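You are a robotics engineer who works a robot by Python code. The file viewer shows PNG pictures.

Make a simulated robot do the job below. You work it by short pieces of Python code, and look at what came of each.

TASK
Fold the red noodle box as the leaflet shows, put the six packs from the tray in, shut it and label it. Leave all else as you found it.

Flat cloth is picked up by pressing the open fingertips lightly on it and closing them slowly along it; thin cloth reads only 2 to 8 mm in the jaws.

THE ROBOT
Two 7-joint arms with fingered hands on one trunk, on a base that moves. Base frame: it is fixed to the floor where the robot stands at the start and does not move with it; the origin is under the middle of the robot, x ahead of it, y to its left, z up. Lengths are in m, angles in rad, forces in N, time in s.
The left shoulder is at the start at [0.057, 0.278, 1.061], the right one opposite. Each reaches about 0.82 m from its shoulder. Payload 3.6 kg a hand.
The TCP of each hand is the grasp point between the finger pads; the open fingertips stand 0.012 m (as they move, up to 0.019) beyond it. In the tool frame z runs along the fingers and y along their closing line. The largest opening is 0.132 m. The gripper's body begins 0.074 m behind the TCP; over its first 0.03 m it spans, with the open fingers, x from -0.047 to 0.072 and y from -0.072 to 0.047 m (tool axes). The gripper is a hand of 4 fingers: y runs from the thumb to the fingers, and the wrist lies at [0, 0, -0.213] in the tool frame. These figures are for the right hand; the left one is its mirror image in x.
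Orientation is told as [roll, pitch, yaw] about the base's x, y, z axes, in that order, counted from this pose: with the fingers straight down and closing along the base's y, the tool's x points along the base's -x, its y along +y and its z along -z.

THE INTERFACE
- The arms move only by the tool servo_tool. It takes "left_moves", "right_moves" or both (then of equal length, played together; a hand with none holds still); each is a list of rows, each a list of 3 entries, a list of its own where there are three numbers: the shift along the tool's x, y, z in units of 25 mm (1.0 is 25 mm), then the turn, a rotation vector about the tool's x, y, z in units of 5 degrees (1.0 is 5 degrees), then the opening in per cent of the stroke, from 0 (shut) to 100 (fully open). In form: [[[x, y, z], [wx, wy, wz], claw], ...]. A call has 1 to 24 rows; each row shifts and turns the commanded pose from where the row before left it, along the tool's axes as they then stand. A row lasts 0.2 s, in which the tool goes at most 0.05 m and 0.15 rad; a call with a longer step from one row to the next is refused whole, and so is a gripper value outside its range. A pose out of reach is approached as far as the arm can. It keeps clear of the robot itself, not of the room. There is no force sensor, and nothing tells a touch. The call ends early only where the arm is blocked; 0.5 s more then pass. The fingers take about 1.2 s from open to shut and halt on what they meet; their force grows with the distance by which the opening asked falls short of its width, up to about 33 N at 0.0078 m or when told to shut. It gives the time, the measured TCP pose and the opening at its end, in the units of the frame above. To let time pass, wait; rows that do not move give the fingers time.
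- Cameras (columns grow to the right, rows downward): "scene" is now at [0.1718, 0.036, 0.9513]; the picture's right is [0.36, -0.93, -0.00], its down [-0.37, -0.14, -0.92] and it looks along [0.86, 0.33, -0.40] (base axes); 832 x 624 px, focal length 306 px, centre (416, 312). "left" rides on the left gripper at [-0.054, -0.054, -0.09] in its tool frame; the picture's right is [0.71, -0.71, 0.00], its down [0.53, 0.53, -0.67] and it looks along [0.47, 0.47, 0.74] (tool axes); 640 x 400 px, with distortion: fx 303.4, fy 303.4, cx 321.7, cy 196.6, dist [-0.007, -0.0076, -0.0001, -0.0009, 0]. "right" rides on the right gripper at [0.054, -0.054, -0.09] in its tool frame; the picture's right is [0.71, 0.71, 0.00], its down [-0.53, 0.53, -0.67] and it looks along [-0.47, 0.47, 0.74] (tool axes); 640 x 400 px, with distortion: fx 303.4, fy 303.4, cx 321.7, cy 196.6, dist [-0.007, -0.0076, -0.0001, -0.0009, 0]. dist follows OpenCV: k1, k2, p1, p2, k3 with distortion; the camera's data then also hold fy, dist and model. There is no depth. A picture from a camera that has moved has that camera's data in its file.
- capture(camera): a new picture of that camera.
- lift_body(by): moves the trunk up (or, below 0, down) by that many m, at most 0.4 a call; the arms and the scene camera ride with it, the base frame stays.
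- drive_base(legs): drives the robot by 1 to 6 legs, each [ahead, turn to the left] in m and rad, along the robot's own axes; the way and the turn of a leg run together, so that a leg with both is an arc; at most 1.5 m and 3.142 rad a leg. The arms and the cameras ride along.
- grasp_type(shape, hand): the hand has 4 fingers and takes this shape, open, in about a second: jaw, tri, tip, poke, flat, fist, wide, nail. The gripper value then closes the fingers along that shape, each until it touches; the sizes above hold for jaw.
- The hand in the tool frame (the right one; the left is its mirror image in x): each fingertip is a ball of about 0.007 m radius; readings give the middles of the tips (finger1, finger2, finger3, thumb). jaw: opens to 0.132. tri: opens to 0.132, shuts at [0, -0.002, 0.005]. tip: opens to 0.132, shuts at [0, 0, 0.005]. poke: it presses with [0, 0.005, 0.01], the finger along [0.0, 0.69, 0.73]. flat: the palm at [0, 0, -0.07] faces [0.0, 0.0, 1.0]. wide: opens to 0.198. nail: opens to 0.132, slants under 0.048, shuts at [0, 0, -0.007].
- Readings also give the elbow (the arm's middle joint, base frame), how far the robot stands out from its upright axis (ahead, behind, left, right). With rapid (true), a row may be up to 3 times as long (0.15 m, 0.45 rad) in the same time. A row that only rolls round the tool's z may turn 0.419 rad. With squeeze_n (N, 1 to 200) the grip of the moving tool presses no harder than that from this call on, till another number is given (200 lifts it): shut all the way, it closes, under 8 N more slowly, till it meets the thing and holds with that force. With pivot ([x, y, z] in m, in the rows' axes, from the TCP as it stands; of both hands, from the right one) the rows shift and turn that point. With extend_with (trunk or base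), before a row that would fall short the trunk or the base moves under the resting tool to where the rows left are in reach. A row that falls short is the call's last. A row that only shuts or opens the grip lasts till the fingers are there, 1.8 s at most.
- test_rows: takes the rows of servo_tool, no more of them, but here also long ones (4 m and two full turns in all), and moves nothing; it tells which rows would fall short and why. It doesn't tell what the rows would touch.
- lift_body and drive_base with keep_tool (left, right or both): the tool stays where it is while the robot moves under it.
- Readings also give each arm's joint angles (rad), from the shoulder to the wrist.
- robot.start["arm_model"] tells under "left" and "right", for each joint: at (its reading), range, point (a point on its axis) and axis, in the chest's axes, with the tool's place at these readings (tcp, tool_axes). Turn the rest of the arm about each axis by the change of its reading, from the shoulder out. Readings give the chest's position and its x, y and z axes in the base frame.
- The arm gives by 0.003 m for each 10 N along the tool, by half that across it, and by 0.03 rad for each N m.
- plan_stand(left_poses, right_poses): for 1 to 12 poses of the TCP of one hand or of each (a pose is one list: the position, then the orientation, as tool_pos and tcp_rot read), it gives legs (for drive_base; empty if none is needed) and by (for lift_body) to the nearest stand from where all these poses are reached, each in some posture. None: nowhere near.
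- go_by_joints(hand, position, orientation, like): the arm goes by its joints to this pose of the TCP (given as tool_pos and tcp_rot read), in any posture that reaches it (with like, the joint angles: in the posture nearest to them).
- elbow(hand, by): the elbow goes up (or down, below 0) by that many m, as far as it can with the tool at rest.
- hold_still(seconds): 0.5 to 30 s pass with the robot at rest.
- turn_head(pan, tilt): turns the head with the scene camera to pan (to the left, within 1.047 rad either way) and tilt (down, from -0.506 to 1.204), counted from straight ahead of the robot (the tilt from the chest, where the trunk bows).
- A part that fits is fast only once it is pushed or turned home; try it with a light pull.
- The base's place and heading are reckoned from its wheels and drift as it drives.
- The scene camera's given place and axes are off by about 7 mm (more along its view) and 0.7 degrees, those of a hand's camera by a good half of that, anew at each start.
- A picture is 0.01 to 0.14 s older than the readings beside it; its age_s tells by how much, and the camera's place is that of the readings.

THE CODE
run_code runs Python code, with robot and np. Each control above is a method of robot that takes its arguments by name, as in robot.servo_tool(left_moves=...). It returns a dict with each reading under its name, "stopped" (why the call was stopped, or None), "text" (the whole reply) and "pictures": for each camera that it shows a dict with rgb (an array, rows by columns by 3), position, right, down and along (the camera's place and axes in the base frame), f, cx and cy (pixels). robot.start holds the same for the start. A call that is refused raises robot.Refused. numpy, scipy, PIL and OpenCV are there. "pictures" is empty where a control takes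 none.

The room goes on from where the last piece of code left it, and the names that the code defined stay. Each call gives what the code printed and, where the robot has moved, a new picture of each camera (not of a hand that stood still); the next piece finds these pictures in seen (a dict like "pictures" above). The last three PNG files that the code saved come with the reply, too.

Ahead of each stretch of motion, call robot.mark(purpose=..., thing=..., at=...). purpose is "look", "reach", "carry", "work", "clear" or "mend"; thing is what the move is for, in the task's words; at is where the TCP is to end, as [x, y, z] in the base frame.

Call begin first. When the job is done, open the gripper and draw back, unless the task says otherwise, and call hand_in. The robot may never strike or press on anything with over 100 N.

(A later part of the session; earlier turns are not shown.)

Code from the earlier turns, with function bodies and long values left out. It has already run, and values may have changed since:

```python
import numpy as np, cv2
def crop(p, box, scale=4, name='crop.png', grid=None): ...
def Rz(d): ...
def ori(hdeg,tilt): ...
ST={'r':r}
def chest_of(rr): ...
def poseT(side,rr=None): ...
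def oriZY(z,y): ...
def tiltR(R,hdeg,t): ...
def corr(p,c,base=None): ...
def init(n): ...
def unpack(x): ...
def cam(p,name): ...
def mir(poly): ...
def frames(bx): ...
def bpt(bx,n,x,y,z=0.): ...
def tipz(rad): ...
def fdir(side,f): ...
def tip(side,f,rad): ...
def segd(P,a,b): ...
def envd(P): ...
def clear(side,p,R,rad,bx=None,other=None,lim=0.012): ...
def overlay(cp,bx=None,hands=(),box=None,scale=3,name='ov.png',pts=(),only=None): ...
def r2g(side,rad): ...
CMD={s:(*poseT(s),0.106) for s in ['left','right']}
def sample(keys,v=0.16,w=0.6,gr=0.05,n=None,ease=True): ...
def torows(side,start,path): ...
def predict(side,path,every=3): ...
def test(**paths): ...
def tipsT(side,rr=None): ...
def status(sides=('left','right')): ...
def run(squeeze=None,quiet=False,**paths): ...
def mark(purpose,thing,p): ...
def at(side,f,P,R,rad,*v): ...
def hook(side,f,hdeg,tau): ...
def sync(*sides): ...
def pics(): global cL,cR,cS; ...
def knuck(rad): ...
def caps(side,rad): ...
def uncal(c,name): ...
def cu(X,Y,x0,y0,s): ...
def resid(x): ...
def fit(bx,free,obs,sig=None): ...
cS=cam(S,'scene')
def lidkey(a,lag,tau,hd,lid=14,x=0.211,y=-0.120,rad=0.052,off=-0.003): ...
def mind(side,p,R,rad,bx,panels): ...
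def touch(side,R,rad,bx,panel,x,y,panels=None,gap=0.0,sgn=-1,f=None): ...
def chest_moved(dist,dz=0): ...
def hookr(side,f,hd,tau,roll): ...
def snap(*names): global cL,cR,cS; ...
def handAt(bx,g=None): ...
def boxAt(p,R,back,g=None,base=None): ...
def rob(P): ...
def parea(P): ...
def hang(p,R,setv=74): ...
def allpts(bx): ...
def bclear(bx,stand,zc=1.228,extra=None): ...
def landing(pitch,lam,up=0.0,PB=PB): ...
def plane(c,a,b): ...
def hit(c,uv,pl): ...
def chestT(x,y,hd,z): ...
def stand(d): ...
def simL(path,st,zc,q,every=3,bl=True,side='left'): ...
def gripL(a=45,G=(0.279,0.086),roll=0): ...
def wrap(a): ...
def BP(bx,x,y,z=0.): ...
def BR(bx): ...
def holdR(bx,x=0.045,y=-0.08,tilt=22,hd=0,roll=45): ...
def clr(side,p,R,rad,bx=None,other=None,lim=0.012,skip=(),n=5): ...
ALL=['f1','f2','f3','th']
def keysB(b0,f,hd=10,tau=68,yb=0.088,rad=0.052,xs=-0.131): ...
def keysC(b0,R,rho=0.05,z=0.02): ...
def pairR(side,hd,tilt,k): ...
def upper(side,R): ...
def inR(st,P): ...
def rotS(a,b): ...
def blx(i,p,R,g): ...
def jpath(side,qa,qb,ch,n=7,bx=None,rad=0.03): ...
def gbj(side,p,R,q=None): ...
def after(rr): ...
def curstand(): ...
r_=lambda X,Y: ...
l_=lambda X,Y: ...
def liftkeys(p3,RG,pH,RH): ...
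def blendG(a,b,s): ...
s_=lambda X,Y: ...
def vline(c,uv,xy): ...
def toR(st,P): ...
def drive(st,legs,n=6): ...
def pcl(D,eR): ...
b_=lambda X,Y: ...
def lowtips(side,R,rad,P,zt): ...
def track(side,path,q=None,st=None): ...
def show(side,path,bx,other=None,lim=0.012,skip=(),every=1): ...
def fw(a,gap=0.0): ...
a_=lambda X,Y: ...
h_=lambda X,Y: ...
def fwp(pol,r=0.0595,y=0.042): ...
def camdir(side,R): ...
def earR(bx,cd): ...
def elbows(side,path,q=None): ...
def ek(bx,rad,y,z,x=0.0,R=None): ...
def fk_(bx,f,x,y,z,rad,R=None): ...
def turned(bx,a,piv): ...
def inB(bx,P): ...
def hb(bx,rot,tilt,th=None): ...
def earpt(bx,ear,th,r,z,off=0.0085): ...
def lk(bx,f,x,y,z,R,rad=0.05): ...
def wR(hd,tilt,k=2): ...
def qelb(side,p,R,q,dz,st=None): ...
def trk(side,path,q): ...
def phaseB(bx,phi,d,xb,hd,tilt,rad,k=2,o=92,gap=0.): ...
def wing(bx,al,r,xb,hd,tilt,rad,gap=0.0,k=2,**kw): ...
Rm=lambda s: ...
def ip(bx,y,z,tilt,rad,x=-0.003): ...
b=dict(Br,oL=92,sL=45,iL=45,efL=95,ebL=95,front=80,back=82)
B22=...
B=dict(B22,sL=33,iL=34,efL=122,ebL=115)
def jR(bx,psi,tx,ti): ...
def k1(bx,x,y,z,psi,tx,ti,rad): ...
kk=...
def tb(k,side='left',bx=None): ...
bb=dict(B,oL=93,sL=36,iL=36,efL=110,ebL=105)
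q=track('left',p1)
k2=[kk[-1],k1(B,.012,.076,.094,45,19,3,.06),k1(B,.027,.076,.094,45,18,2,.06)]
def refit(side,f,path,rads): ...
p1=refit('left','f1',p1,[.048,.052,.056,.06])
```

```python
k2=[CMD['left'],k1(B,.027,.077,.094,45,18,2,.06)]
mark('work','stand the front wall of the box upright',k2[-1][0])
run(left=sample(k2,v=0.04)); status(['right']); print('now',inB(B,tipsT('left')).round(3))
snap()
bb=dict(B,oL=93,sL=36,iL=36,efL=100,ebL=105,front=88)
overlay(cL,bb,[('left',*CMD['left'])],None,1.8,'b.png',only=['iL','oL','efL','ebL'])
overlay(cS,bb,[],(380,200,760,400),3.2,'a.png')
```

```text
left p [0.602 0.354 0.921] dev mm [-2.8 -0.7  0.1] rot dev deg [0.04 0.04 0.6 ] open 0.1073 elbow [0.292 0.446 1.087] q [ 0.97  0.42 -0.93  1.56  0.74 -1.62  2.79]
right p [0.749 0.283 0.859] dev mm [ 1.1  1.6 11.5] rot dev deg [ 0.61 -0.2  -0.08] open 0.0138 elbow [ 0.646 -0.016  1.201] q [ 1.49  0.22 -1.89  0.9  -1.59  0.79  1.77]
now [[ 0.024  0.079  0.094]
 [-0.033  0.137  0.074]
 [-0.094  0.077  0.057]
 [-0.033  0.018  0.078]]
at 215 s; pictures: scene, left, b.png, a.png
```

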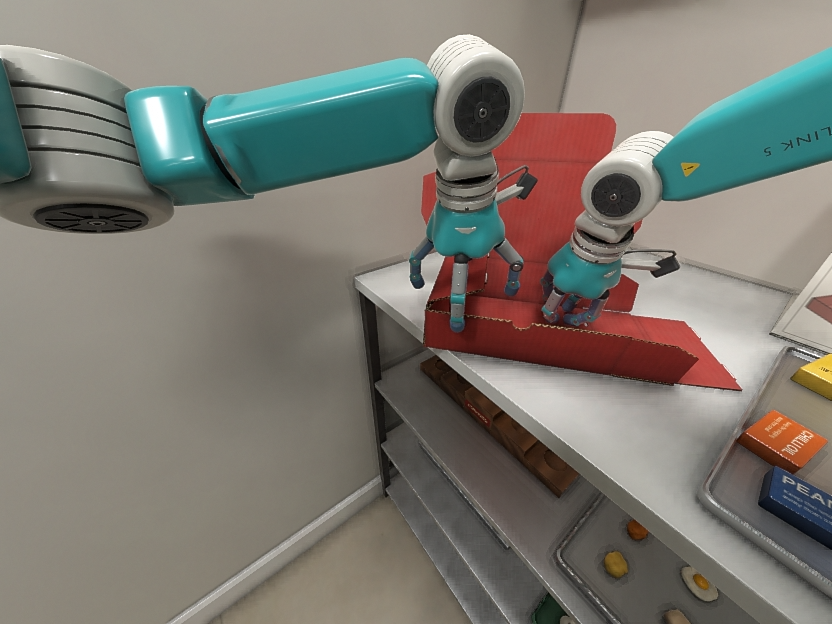

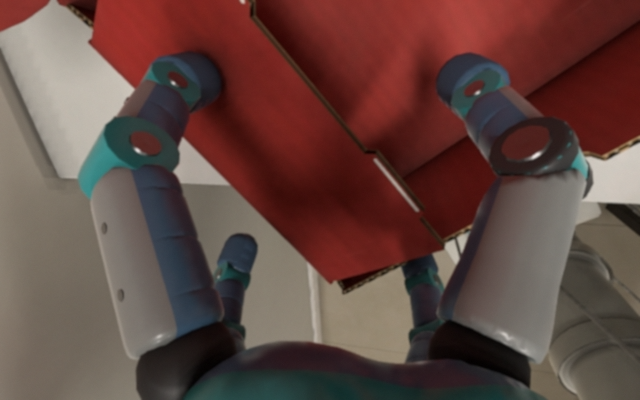

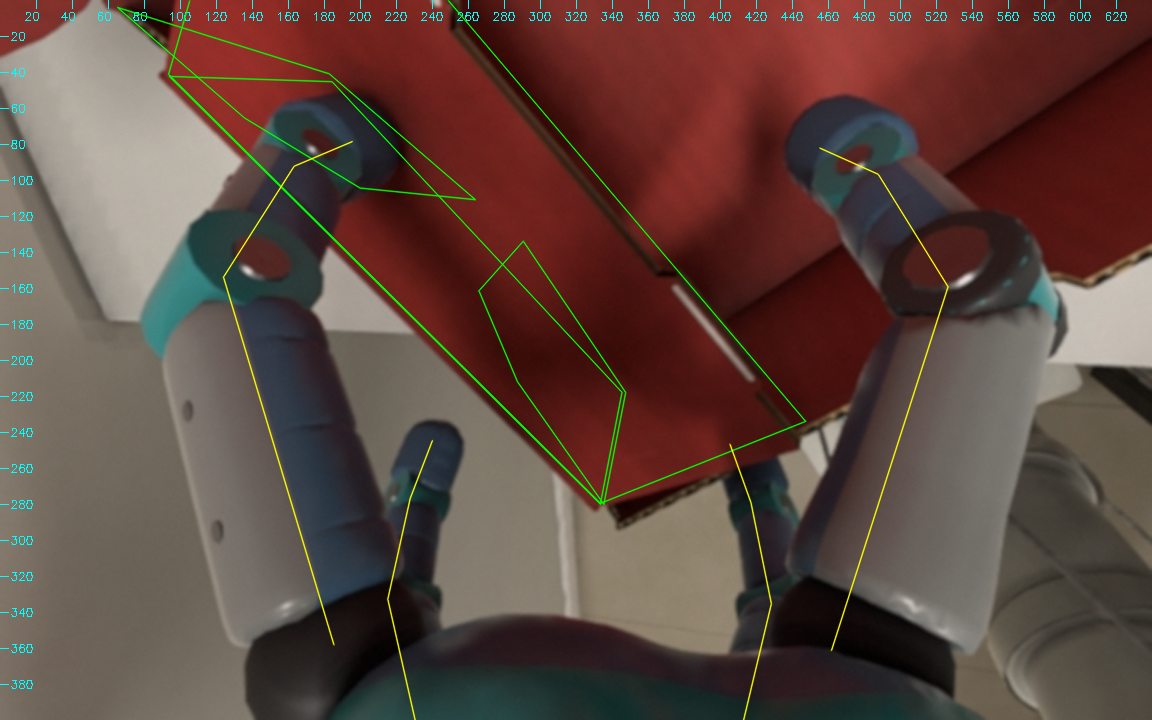

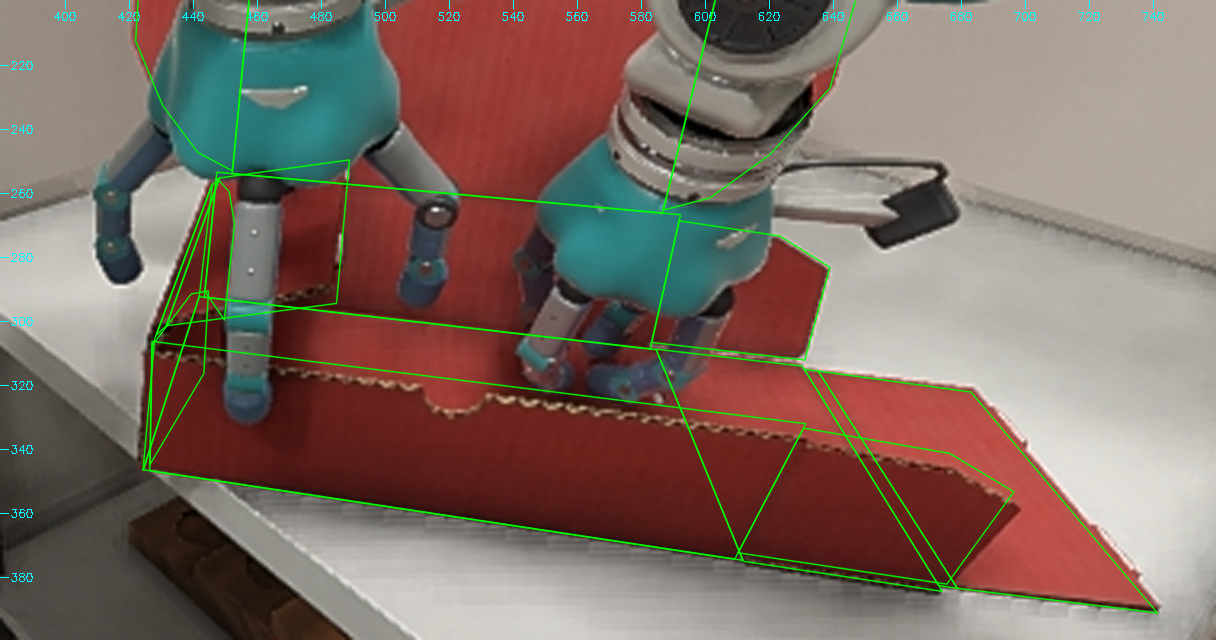

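```python
k2=[CMD['left'],k1(B,.034,.079,.082,45,15,2,.06)]
print(tb(k2[-1]))
mark('work','fold the left inner wall of the box over the ears',k2[-1][0])
run(left=sample(k2,v=0.025)); status(['right']); print('now',inB(B,tipsT('left')).round(3))
snap()
bb=dict(B,oL=91,sL=42,iL=42,efL=95,ebL=100,front=88)
overlay(cL,bb,[('left',*CMD['left'])],None,1.8,'b.png',only=['iL','oL','efL','ebL'])
overlay(cS,bb,[],(380,90,760,400),3.2,'a.png')
```

```text
[[0.034, 0.079, 0.082], [-0.024, 0.139, 0.064], [-0.082, 0.078, 0.051], [-0.024, 0.019, 0.069]]
left p [0.607 0.359 0.918] dev mm [-1.  -1.3  5.6] rot dev deg [ 0.62 -0.92  0.32] open 0.1058 elbow [0.295 0.443 1.092] q [ 0.98  0.41 -0.91  1.51  0.77 -1.6   2.74]
right p [0.751 0.282 0.86 ] dev mm [ 2.8  0.7 12.4] rot dev deg [ 0.71 -0.42 -0.14] open 0.0137 elbow [ 0.646 -0.014  1.198] q [ 1.49  0.22 -1.89  0.9  -1.59  0.79  1.77]
now [[ 0.034  0.079  0.091]
 [-0.025  0.137  0.07 ]
 [-0.083  0.078  0.055]
 [-0.026  0.018  0.075]]
at 216 s; pictures: scene, left, b.png, a.png
```

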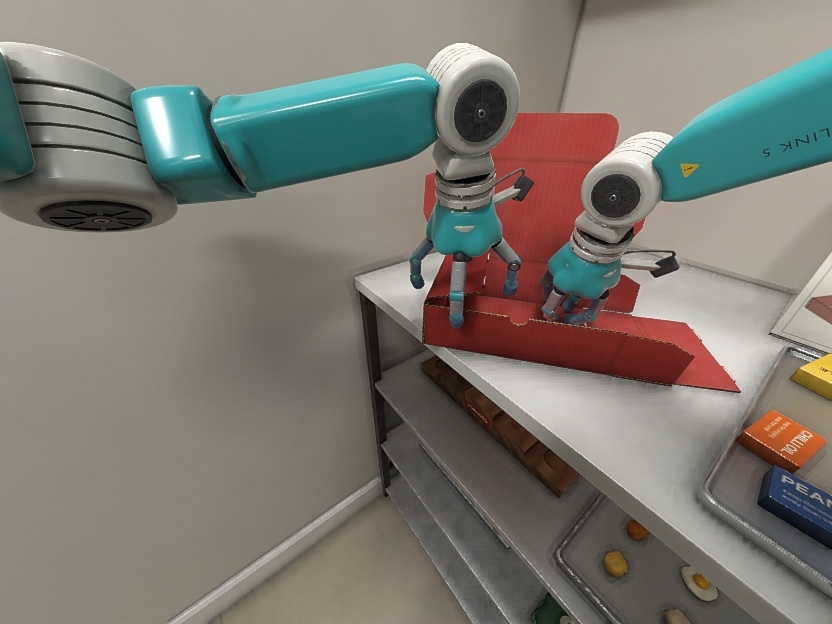

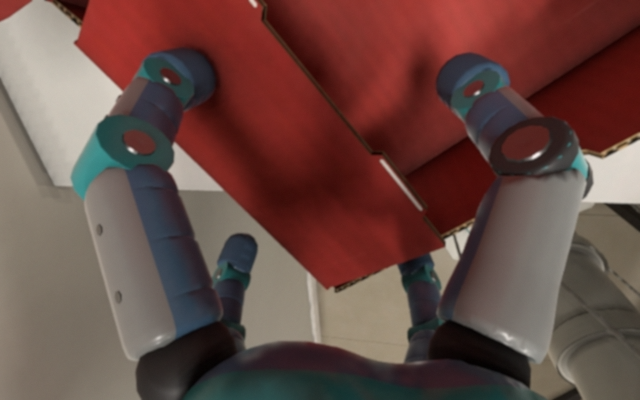

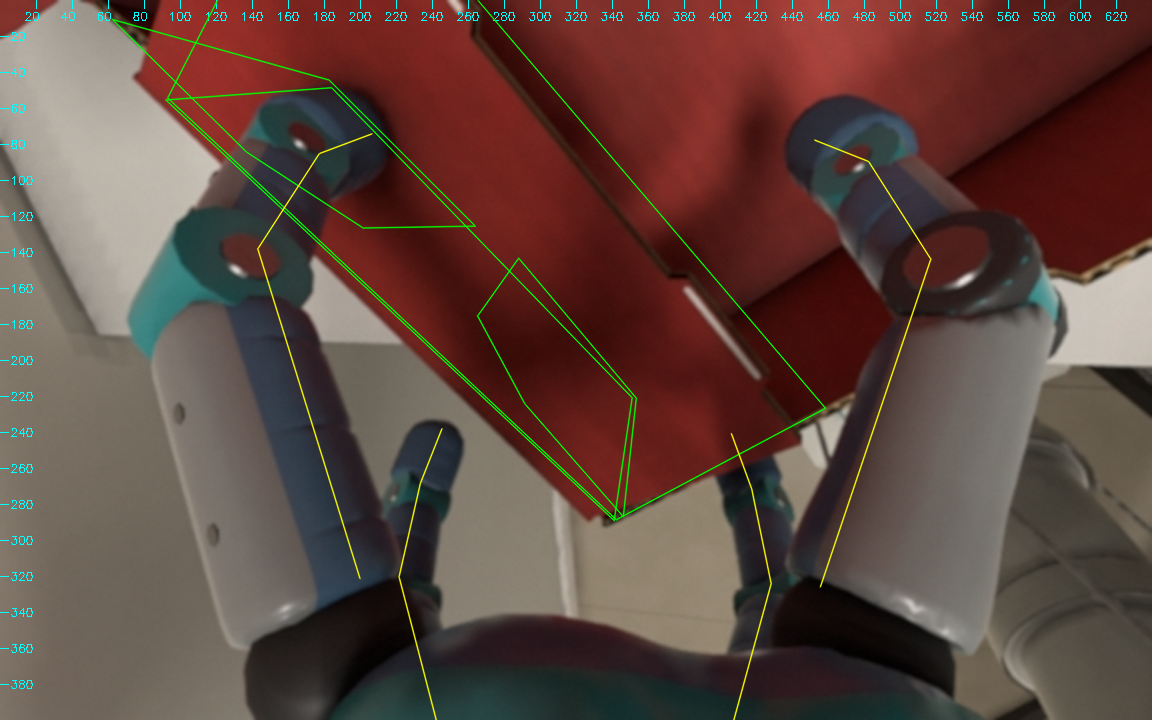

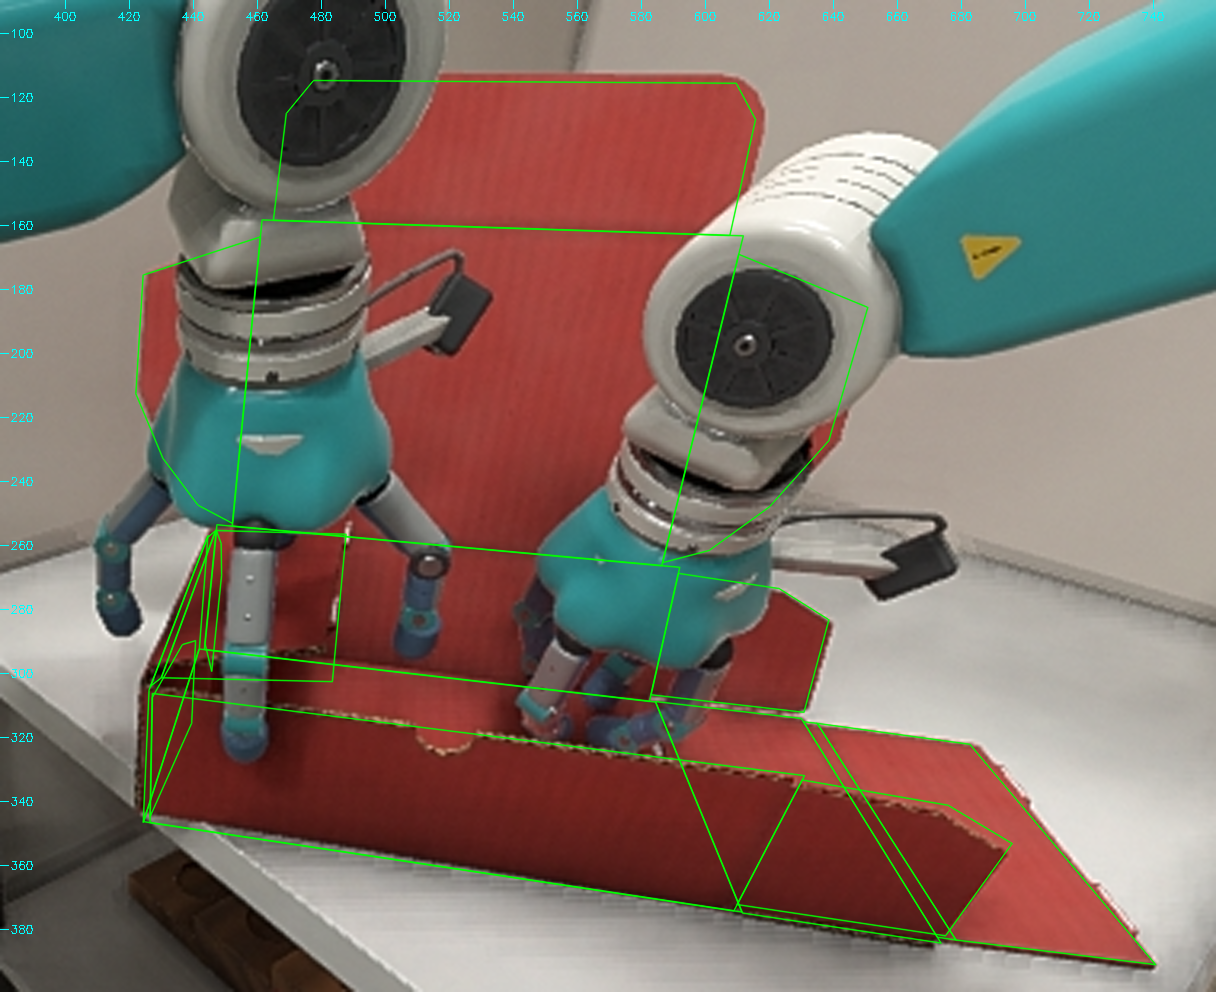

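```python
B23=fit(dict(bb,back=74),['x','y','yaw','front','oL','sL'],[(cL,{'LWf':(444,247),'oLb':(75,43),'oLf':(332,290)}),(cS,{'RWf':(740.5,391.5),'RWb':(683,322),'RFe':(694.5,356),'bFL':(423.5,344.5)})])
B23=fit(B23,['back'],[(cS,{('tuck',0.34,-0.101):(618,125),'RBe':(639.5,284.5)})])
B=dict(B23,ebL=100,efL=92)
def rR(bx,rot,tx,to):
    "right hand, fingers down, finger 3 toward the box's back; fingers lean tx to the back and to to the outside"
    R=ori(bx['yaw']+90+rot,0); t=np.hypot(tx,to)
    return tiltR(R,bx['yaw']+np.degrees(np.arctan2(-to,tx)),t) if t>0 else R
def k3(bx,x,y,z,rot,tx,to,rad): return at('right','f3',BP(bx,x,y,z),rR(bx,rot,tx,to),rad)
c0=CMD['right']
kk=[c0,(c0[0]+[0,0,.03],c0[1],.018),k3(B,.062,-.13,.10,22,18,0,.036),k3(B,.085,-.19,.155,3,15,-3,.05),k3(B,.112,-.197,.163,0,15,-5,.05),k3(B,.136,-.185,.163,0,15,-5,.05),k3(B,.134,-.147,.163,0,15,-5,.05)]
pr=sample(kk,v=0.13,gr=0.04); oth=('left',*poseT('left'),.06)
show('right',pr,B,oth,lim=0.012); q=track('right',pr); print(test(right=pr)); print([round(float(g),4) for _,_,g in pr])
kp=k3(B,.078,-.147,.165,0,14,-5,.05); print(clr('right',*kp,dict(B,back=90,lid=8),oth,lim=0.03)); track('right',sample([kk[-1],kp]),q)
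print('left vs lid',clr('left',*poseT('left'),.06,dict(B,back=90,lid=8),None,lim=0.03,skip=('iL','front','sL','oL','efL')))
```

```text
{'x': 0.6796, 'y': 0.3193, 'yaw': 38.7195, 'back': 74, 'lid': 4.5, 'front': 82.3053, 'ebL': 100, 'efL': 95, 'oL': 90.8641, 'sL': 30.7509, 'iL': 42} res [ 0.   0.   6.   0.3 -1.7 -5.9 -1.4 -0.1  0.3  0.5  0.3 -0.1  0.9 -0.2]
{'x': 0.6796, 'y': 0.3193, 'yaw': 38.7195, 'back': 72.2938, 'lid': 4.5, 'front': 82.3053, 'ebL': 100, 'efL': 95, 'oL': 90.8641, 'sL': 30.7509, 'iL': 42} res [ 0.4  0.4 -0.1 -1.1]
  0 [0.748 0.281 0.861] f1t/base:2 f1t/table:4
  11 [0.851 0.249 0.996] f3m/dR:7
  12 [0.837 0.258 0.996] f3m/dR:-1
right rows 13 elbow y -0.108..-0.015 z min 1.20 margin 0.59 (joint 4 row 11) err 0.0002 q end [ 1.61  0.36 -1.71  0.67 -1.24  1.07  2.06] max dq 0.24
every row is in reach
right fingertips at the last pose, as now bent (base frame): [[0.863, 0.058, 0.987], [0.87, 0.077, 0.991], [0.887, 0.07, 0.994], [0.882, 0.052, 0.99]]
[0.0157, 0.0189, 0.0236, 0.0283, 0.033, 0.0377, 0.0423, 0.047, 0.05, 0.05, 0.05, 0.05, 0.05]
f3t/dR:5 f2t/lid:25 f2p/tuck:30
right rows 3 elbow y -0.089..-0.059 z min 1.27 margin 0.66 (joint 7 row 2) err 0.0001 q end [ 1.67  0.58 -1.78  1.16 -1.32  0.98  2.35] max dq 0.16
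left vs lid f1t/ebL:29
at 216 s; pictures: scene
```

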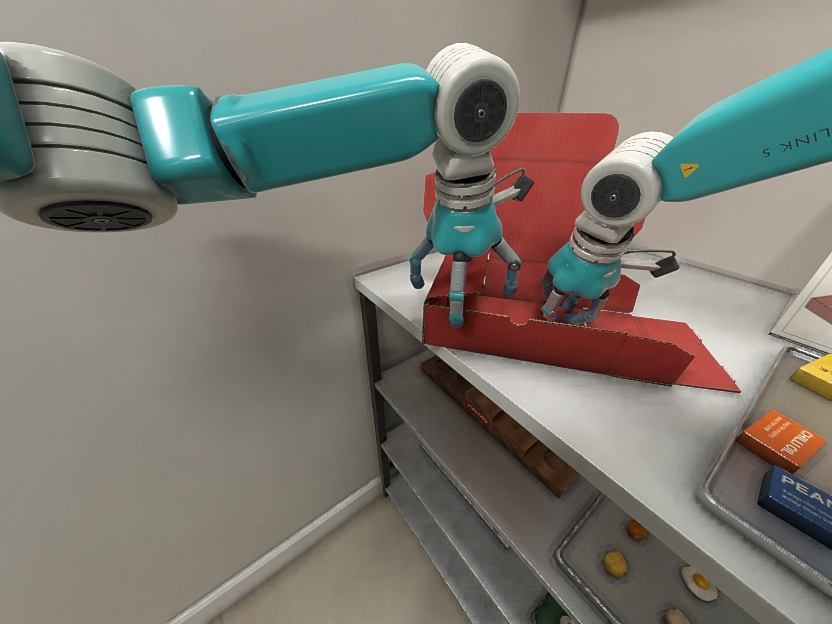

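```python
kk=[c0,(c0[0]+[0,0,.03],c0[1],.018),k3(B,.062,-.13,.105,22,18,0,.036),k3(B,.088,-.19,.163,3,14,-3,.05),k3(B,.116,-.196,.171,0,13,-5,.05),k3(B,.141,-.182,.171,0,13,-5,.05),k3(B,.140,-.146,.171,0,13,-5,.05)]
pr=sample(kk,v=0.13,gr=0.04); pr=refit('right','f3',pr,[.014,.018,.023,.028,.033,.038,.043,.047,.05])
show('right',pr,B,oth,lim=0.012); q=track('right',pr); t=test(right=pr); print(t)
mark('mend','bring the leaning back wall of the box upright by its lid',pr[-1][0])
if 'every row' in t:
    run(right=pr); status(['left'])
    snap()
    overlay(cR,B,[('right',*CMD['right'])],None,1.8,'b.png',only=['dR','lid','tuck','ebR'])
    overlay(cS,B,[],(380,60,760,400),3.0,'a.png')
```

```text
0 [0.748 0.283 0.861] f2t/base:3 f1t/table:4
  11 [0.854 0.253 1.006] f3t/dR:11
  12 [0.841 0.262 1.006] f3t/dR:7
right rows 13 elbow y -0.104..-0.014 z min 1.20 margin 0.34 (joint 4 row 11) err 0.0002 q end [ 1.6   0.27 -1.68  0.45 -1.19  1.17  1.93] max dq 0.31
every row is in reach
right fingertips at the last pose, as now bent (base frame): [[0.868, 0.062, 0.997], [0.874, 0.08, 1.001], [0.892, 0.073, 1.003], [0.886, 0.055, 0.999]]
right p [0.841 0.262 1.006] dev mm [-0.3  0.1  0.2] rot dev deg [-0.08 -0.24  0.11] open 0.0861 elbow [ 0.657 -0.022  1.256] q [ 1.62  0.31 -1.7   0.54 -1.19  1.15  1.98]
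left p [0.612 0.364 0.916] dev mm [4.3 2.9 3.6] rot dev deg [ 0.88 -1.3   0.71] open 0.1055 elbow [0.293 0.441 1.09 ] q [ 0.98  0.41 -0.91  1.49  0.76 -1.59  2.74]
at 220 s; pictures: scene, right, left, b.png, a.png
```

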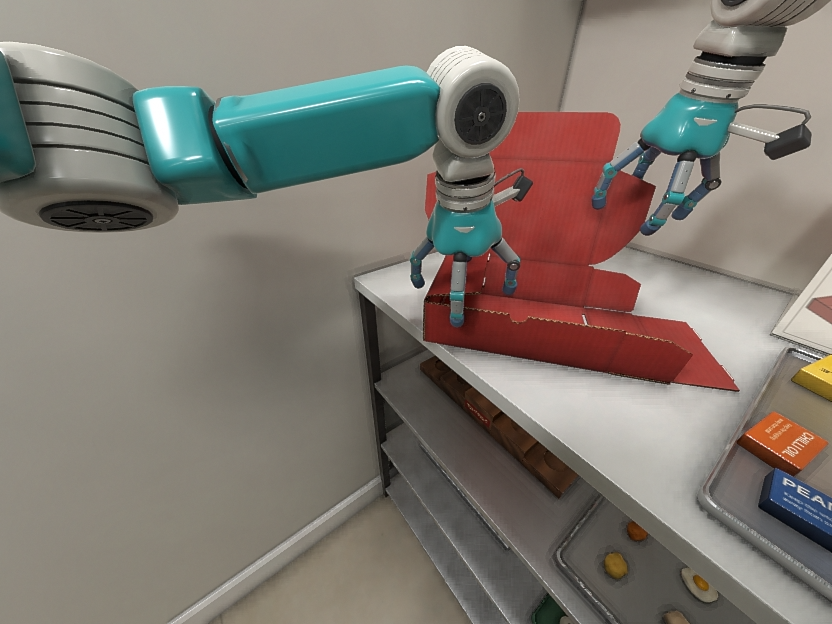

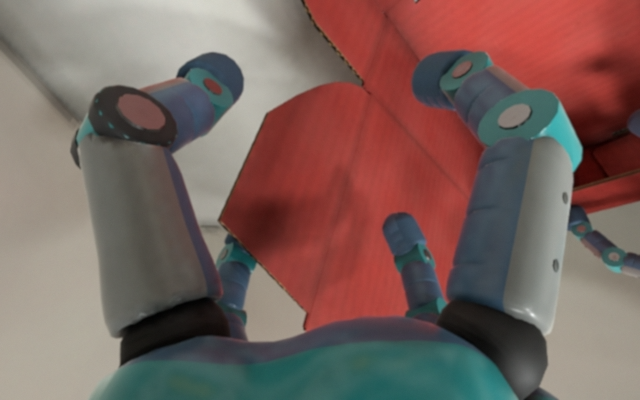

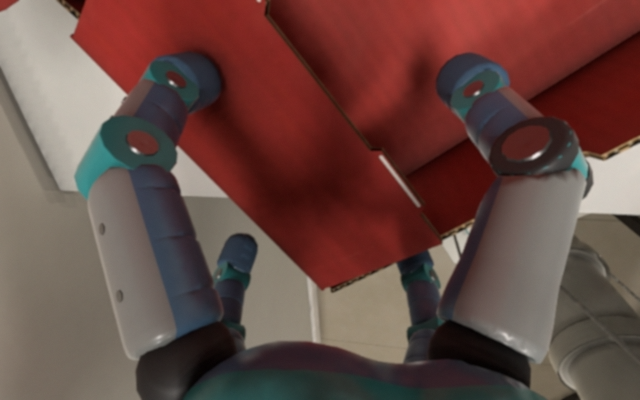

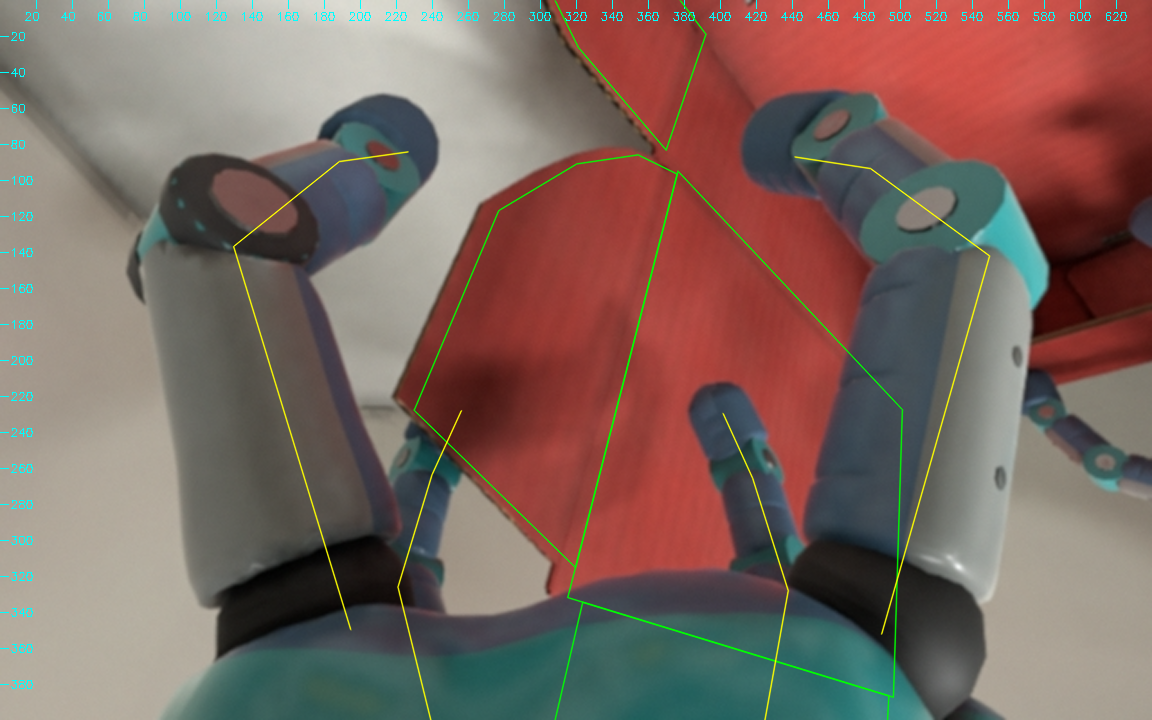

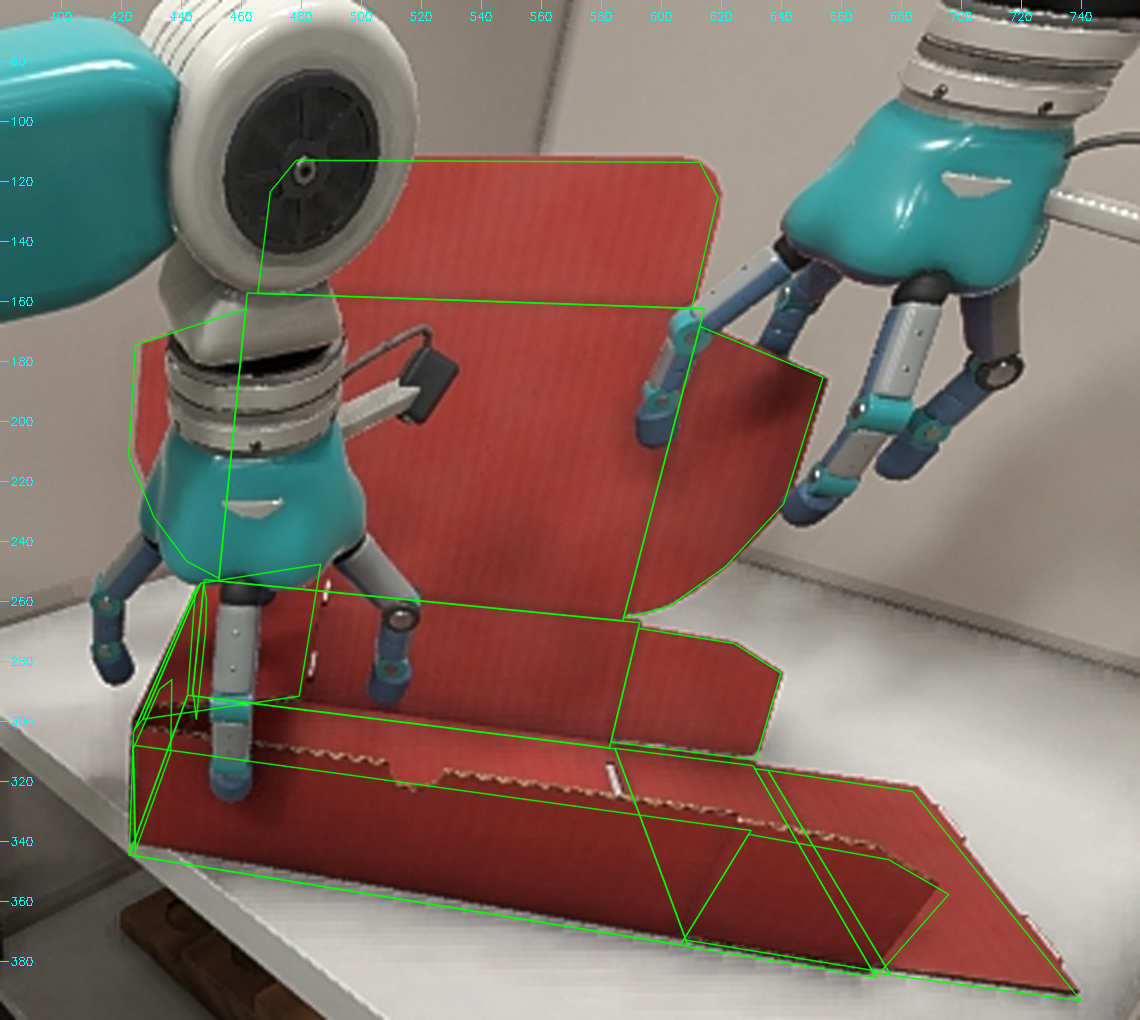

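```python
kp=k3(B,.083,-.146,.173,0,12,-5,.05)
mark('work','stand the back wall of the box upright',kp[0])
run(right=sample([CMD['right'],kp],v=0.05)); status(['left'])
snap()
overlay(cS,dict(B,back=88,front=88),[],(380,60,760,400),3.0,'a.png'); print('now',inB(B,tipsT('left')).round(3))
```

```text
right p [0.799 0.225 1.01 ] dev mm [ 2.1 -0.7  1. ] rot dev deg [ 0.08 -0.15  0.11] open 0.087 elbow [ 0.691 -0.082  1.297] q [ 1.69  0.57 -1.77  1.11 -1.26  1.03  2.29]
left p [0.611 0.362 0.913] dev mm [3.  1.3 0.7] rot dev deg [ 0.29 -0.37  0.47] open 0.1028 elbow [0.295 0.441 1.089] q [ 0.98  0.4  -0.92  1.48  0.78 -1.59  2.74]
now [[ 0.027  0.078  0.081]
 [-0.026  0.135  0.065]
 [-0.082  0.073  0.051]
 [-0.024  0.016  0.07 ]]
at 222 s; pictures: scene, right, left, a.png
```

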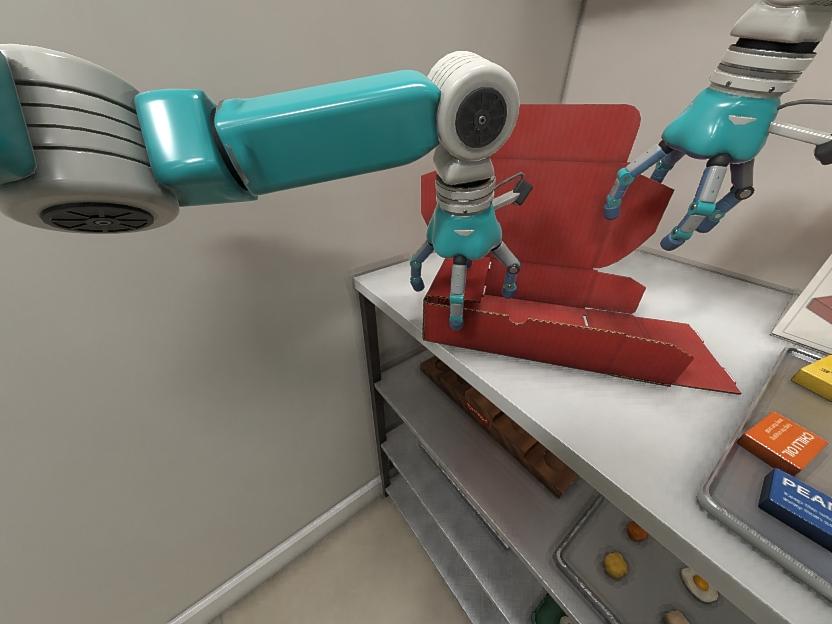

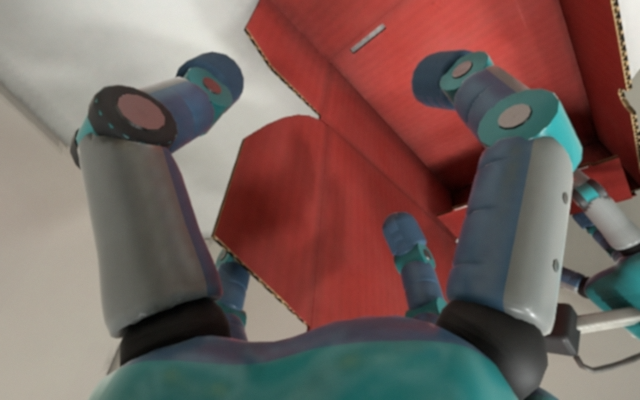

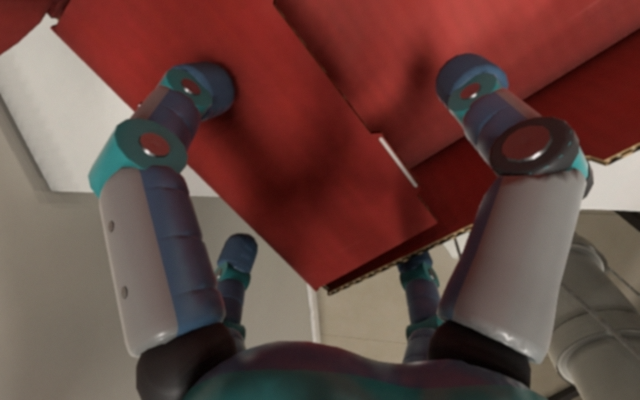

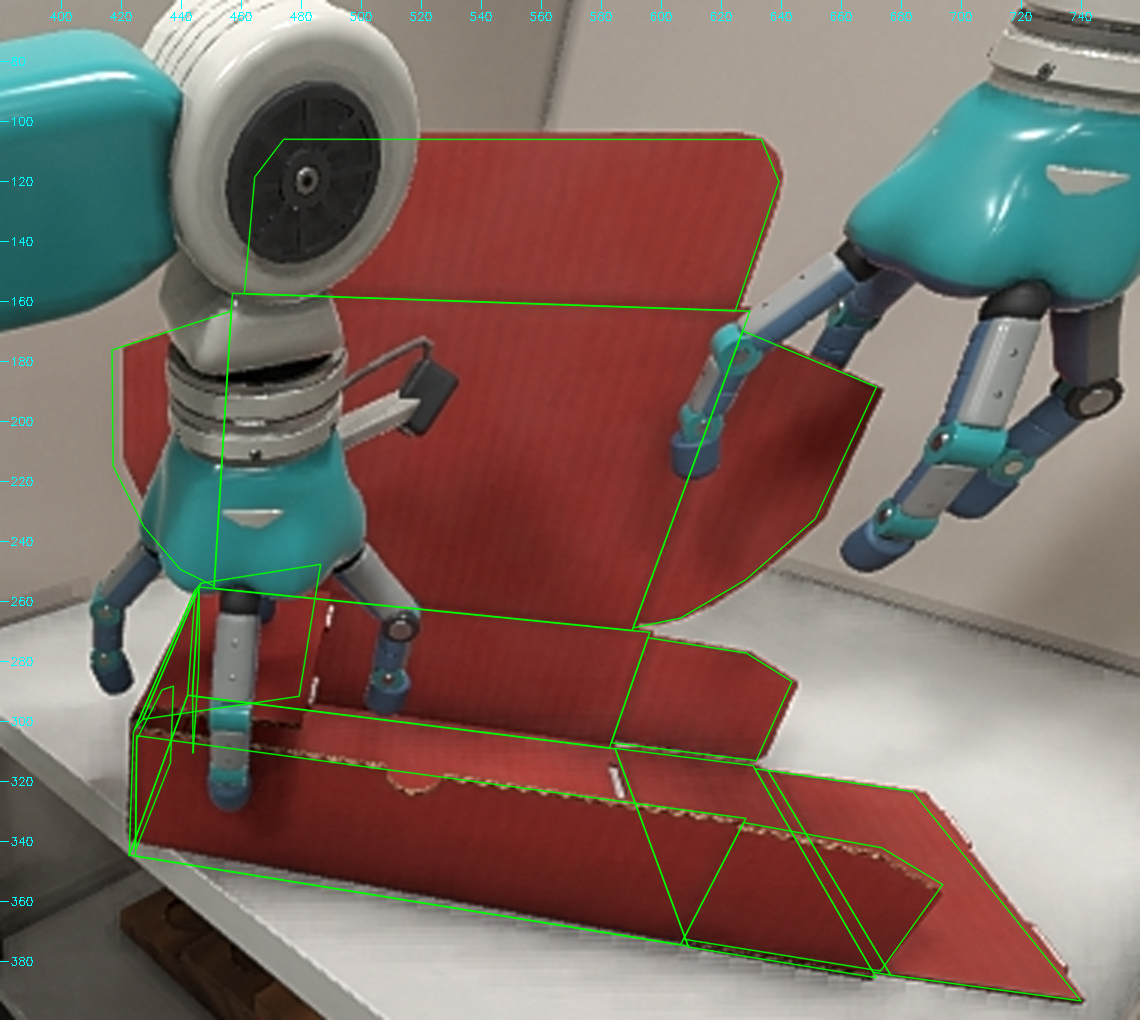

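```python
B24=fit(dict(B,back=88,front=87,sL=45,iL=45),['x','y','yaw','oL','sL'],[(cL,{'LWf':(437,222),'oLb':(52,26),'oLf':(318,291)}),(cS,{'RWf':(741,393.5),'RWb':(687.5,323.5),'bFL':(424,341)})])
B=B24; print('cmd',tb(CMD['left'])); print('now',inB(B,tipsT('left')).round(3))
def k1f(bx,x3,y,z,tx,ti,rad=.06,psi=45):
    "finger 1 at (y,z), finger 3 at x3"
    k=k1(bx,0,y,z,psi,tx,ti,rad); return k1(bx,x3-tb(k,bx=bx)[2][0],y,z,psi,tx,ti,rad)
x3=tb(CMD['left'])[2][0]
kk=[CMD['left'],k1f(B,x3,.073,.070,11,2),k1f(B,x3,.072,.056,7,2)]
for k,ph in zip(kk,(90,106,123)): print(tb(k),clr('left',*k,dict(B,oL=89,sL=ph/2,iL=ph/2,efL=90,ebL=90),('right',*CMD['right']),lim=0.02))
track('left',sample(kk))
```

```text
{'x': 0.6866, 'y': 0.3219, 'yaw': 36.8878, 'back': 88, 'lid': 4.5, 'front': 87, 'ebL': 100, 'efL': 92, 'oL': 90.3128, 'sL': 42.6734, 'iL': 45} res [-0.3  0.   3.3  0.2 -0.4 -4.5 -0.6 -0.1  0.   0.3  1.5 -0.5]
cmd [[0.02, 0.081, 0.082], [-0.041, 0.138, 0.064], [-0.096, 0.075, 0.051], [-0.035, 0.018, 0.069]]
now [[ 0.017  0.081  0.081]
 [-0.038  0.136  0.065]
 [-0.092  0.073  0.051]
 [-0.032  0.017  0.07 ]]
[[0.02, 0.081, 0.082], [-0.041, 0.138, 0.064], [-0.096, 0.075, 0.051], [-0.035, 0.018, 0.069]] f1t/iL:-1 f3t/front:7 f2t/oL:8 f2t/sL:8 f2t/efL:12
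[[0.022, 0.073, 0.07], [-0.037, 0.133, 0.056], [-0.096, 0.073, 0.047], [-0.037, 0.013, 0.061]] f1t/iL:-1 f2t/oL:3 f2t/sL:5 f3t/front:7 f2t/efL:7
[[0.023, 0.072, 0.056], [-0.036, 0.132, 0.047], [-0.096, 0.072, 0.041], [-0.037, 0.012, 0.051]] f1t/iL:-0 f2t/oL:2 f2t/efL:6 f2m/sL:7 f3t/front:8
left rows 3 elbow y 0.428..0.437 z min 1.09 margin 0.33 (joint 7 row 0) err 0.0000 q end [ 1.01  0.35 -0.9   1.29  0.9  -1.57  2.58] max dq 0.07
at 222 s; pictures: none, as the robot has not moved
```

```python
kk=[CMD['left'],k1f(B,x3,.075,.070,11,2),k1f(B,x3,.073,.055,7,2)]
mark('work','fold the left inner wall of the box over the ears',kk[-1][0])
run(left=sample(kk,v=0.03)); status(['right']); print('now',inB(B,tipsT('left')).round(3))
snap()
bb=dict(B,oL=89,sL=62,iL=62,efL=90,ebL=90)
overlay(cL,bb,[('left',*poseT('left'),.06)],None,1.8,'b.png',only=['iL','oL','efL','ebL'])
overlay(cS,bb,[],(380,90,760,400),3.2,'a.png')
```

```text
left p [0.614 0.36  0.894] dev mm [1.1 2.1 0.5] rot dev deg [ 0.2  -0.34  0.31] open 0.1075 elbow [0.306 0.427 1.092] q [ 1.    0.35 -0.89  1.3   0.89 -1.58  2.58]
right p [0.798 0.226 1.01 ] dev mm [ 1.6 -0.3  1.1] rot dev deg [ 0.   -0.06  0.11] open 0.0868 elbow [ 0.692 -0.086  1.299] q [ 1.69  0.57 -1.77  1.12 -1.26  1.03  2.3 ]
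now [[ 0.027  0.074  0.056]
 [-0.034  0.133  0.046]
 [-0.094  0.073  0.039]
 [-0.034  0.014  0.051]]
at 223 s; pictures: scene, left, b.png, a.png
```

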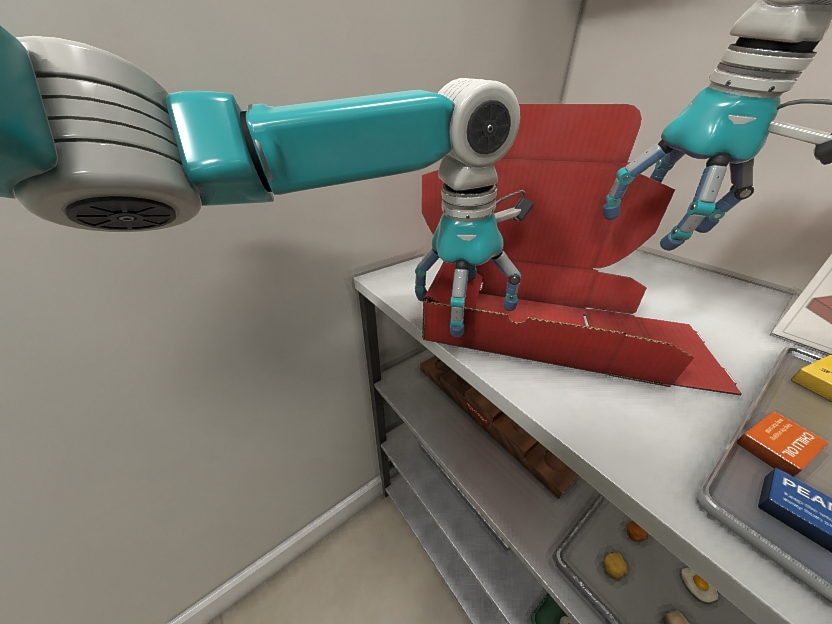

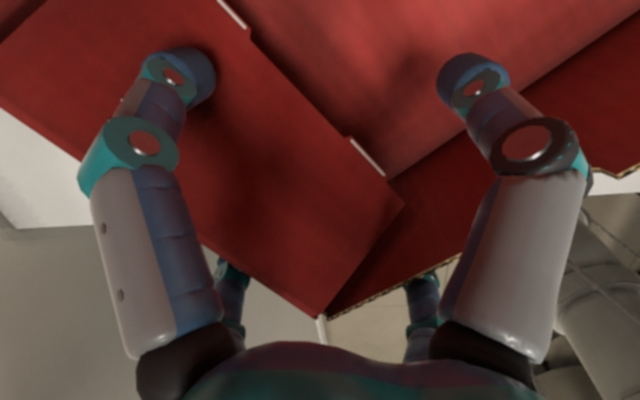

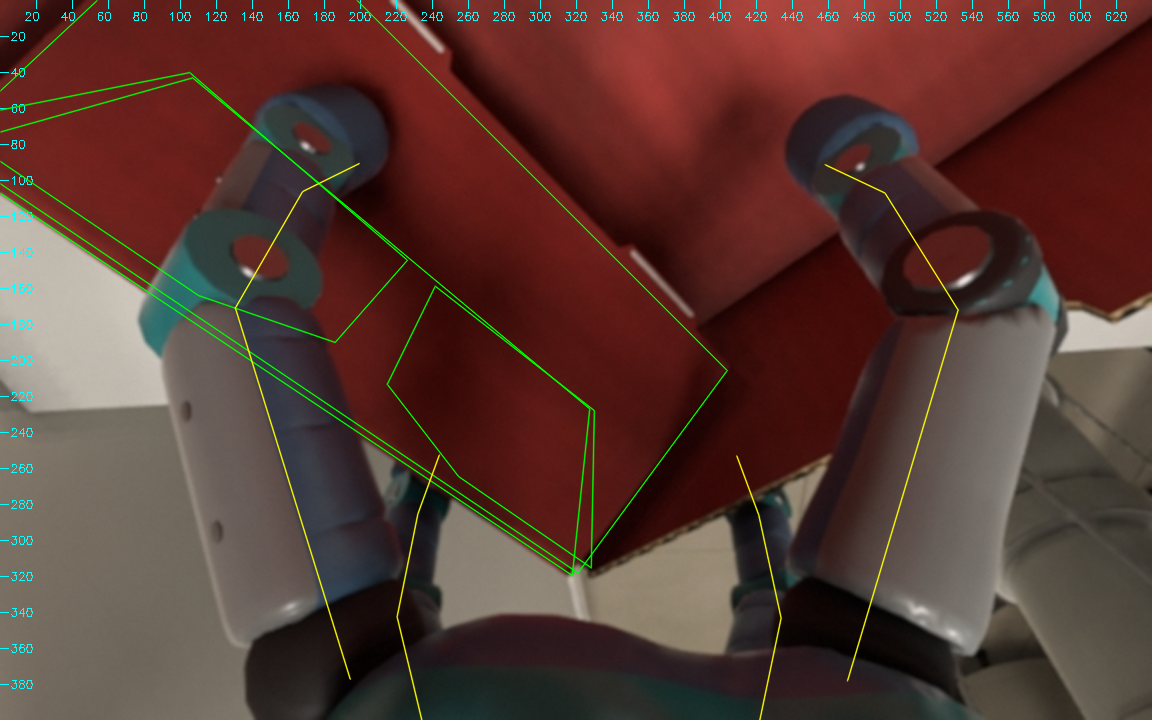

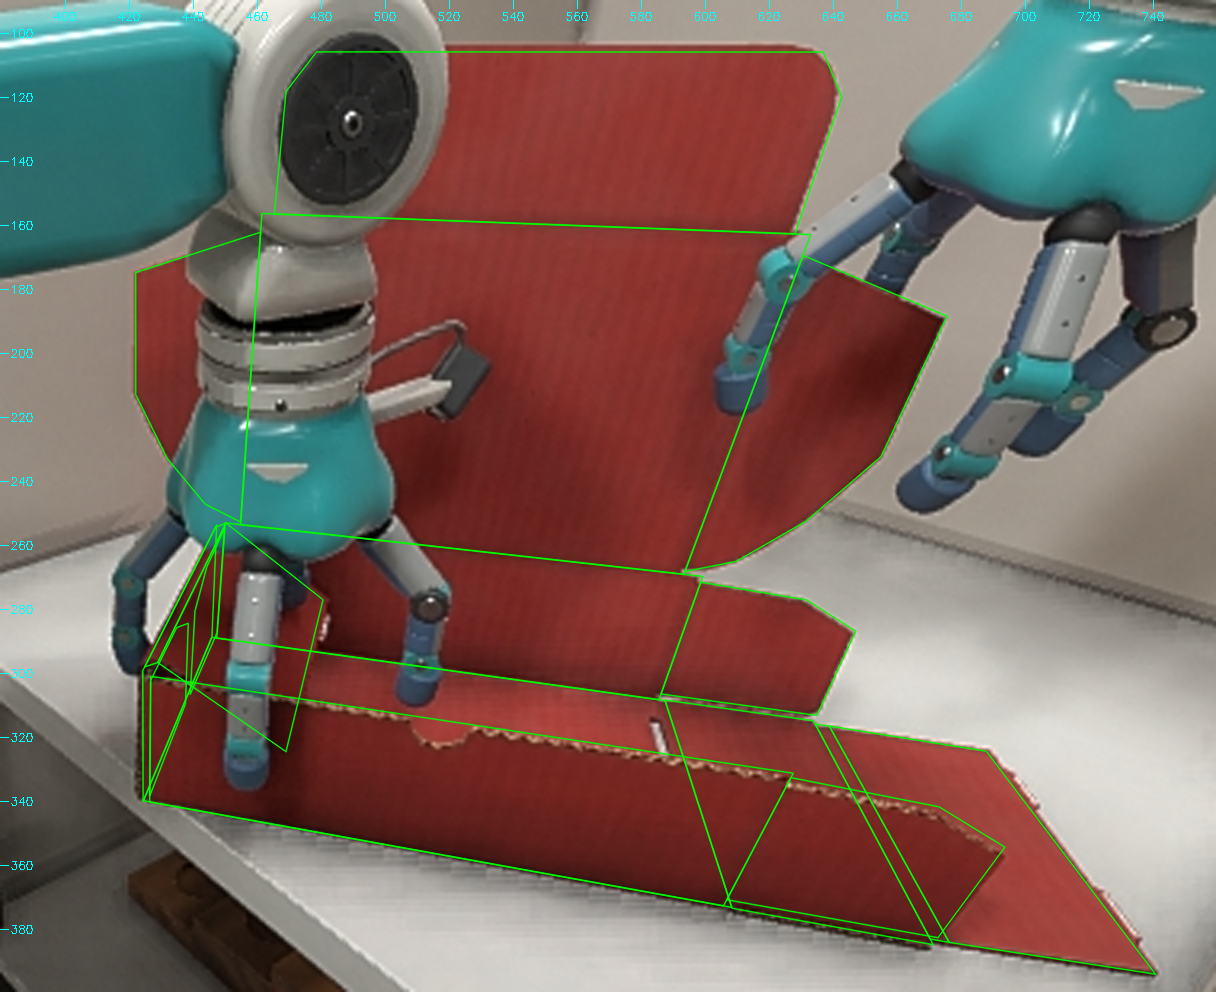

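```python
B=dict(bb)
c0=CMD['right']; print(tb(c0,'right'))
kh=k3(B,.094,-.167,.0355,0,15,-15,.05); lo=min(t[2] for t in tb(kh,'right')); print(tb(kh,'right'))
kh=(kh[0]+[0,0,0.0095-lo],kh[1],kh[2]); kpress=(kh[0]-[0,0,.010],kh[1],kh[2],0.02)
kk=[c0,k3(B,.092,-.168,.172,0,12,-7,.05),k3(B,.097,-.188,.15,0,13,-10,.05),k3(B,.097,-.186,.085,0,15,-14,.05),k3(B,.095,-.169,.046,0,15,-15,.05),kh,kpress]
pr=sample(kk,v=0.13); oth=('left',*poseT('left'),.06)
show('right',pr,B,oth,lim=0.01,skip=('table',)); q=track('right',pr); t=test(right=pr); print(t)
```

```text
[[-0.017, -0.143, 0.152], [0.03, -0.092, 0.167], [0.08, -0.141, 0.173], [0.034, -0.192, 0.158]]
[[-0.003, -0.164, 0.01], [0.044, -0.117, 0.035], [0.094, -0.167, 0.035], [0.047, -0.214, 0.01]]
  0 [0.809 0.22  1.008] f3t/dR:2
  6 [0.826 0.212 0.887] f3t/ebR:7
  7 [0.822 0.215 0.866] tht/iR:-2 f1t/oR:-2 f3t/ebR:6
  8 [0.822 0.215 0.861] tht/iR:-7 f1t/oR:-7 f3t/ebR:7
  9 [0.822 0.215 0.858] tht/iR:-9 f1t/oR:-8 f3m/ebR:7
  10 [0.822 0.215 0.858] tht/iR:-9 f1t/oR:-8 f3m/ebR:7
right rows 11 elbow y -0.112..-0.087 z min 1.18 margin 0.74 (joint 7 row 0) err 0.0001 q end [ 1.35  0.48 -1.72  0.87 -1.25  0.73  2.05] max dq 0.06
every row is in reach
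right fingertips at the last pose, as now bent (base frame): [[0.807, 0.01, 0.839], [0.83, 0.071, 0.865], [0.896, 0.046, 0.866], [0.872, -0.015, 0.839]]
at 223 s; pictures: scene
```

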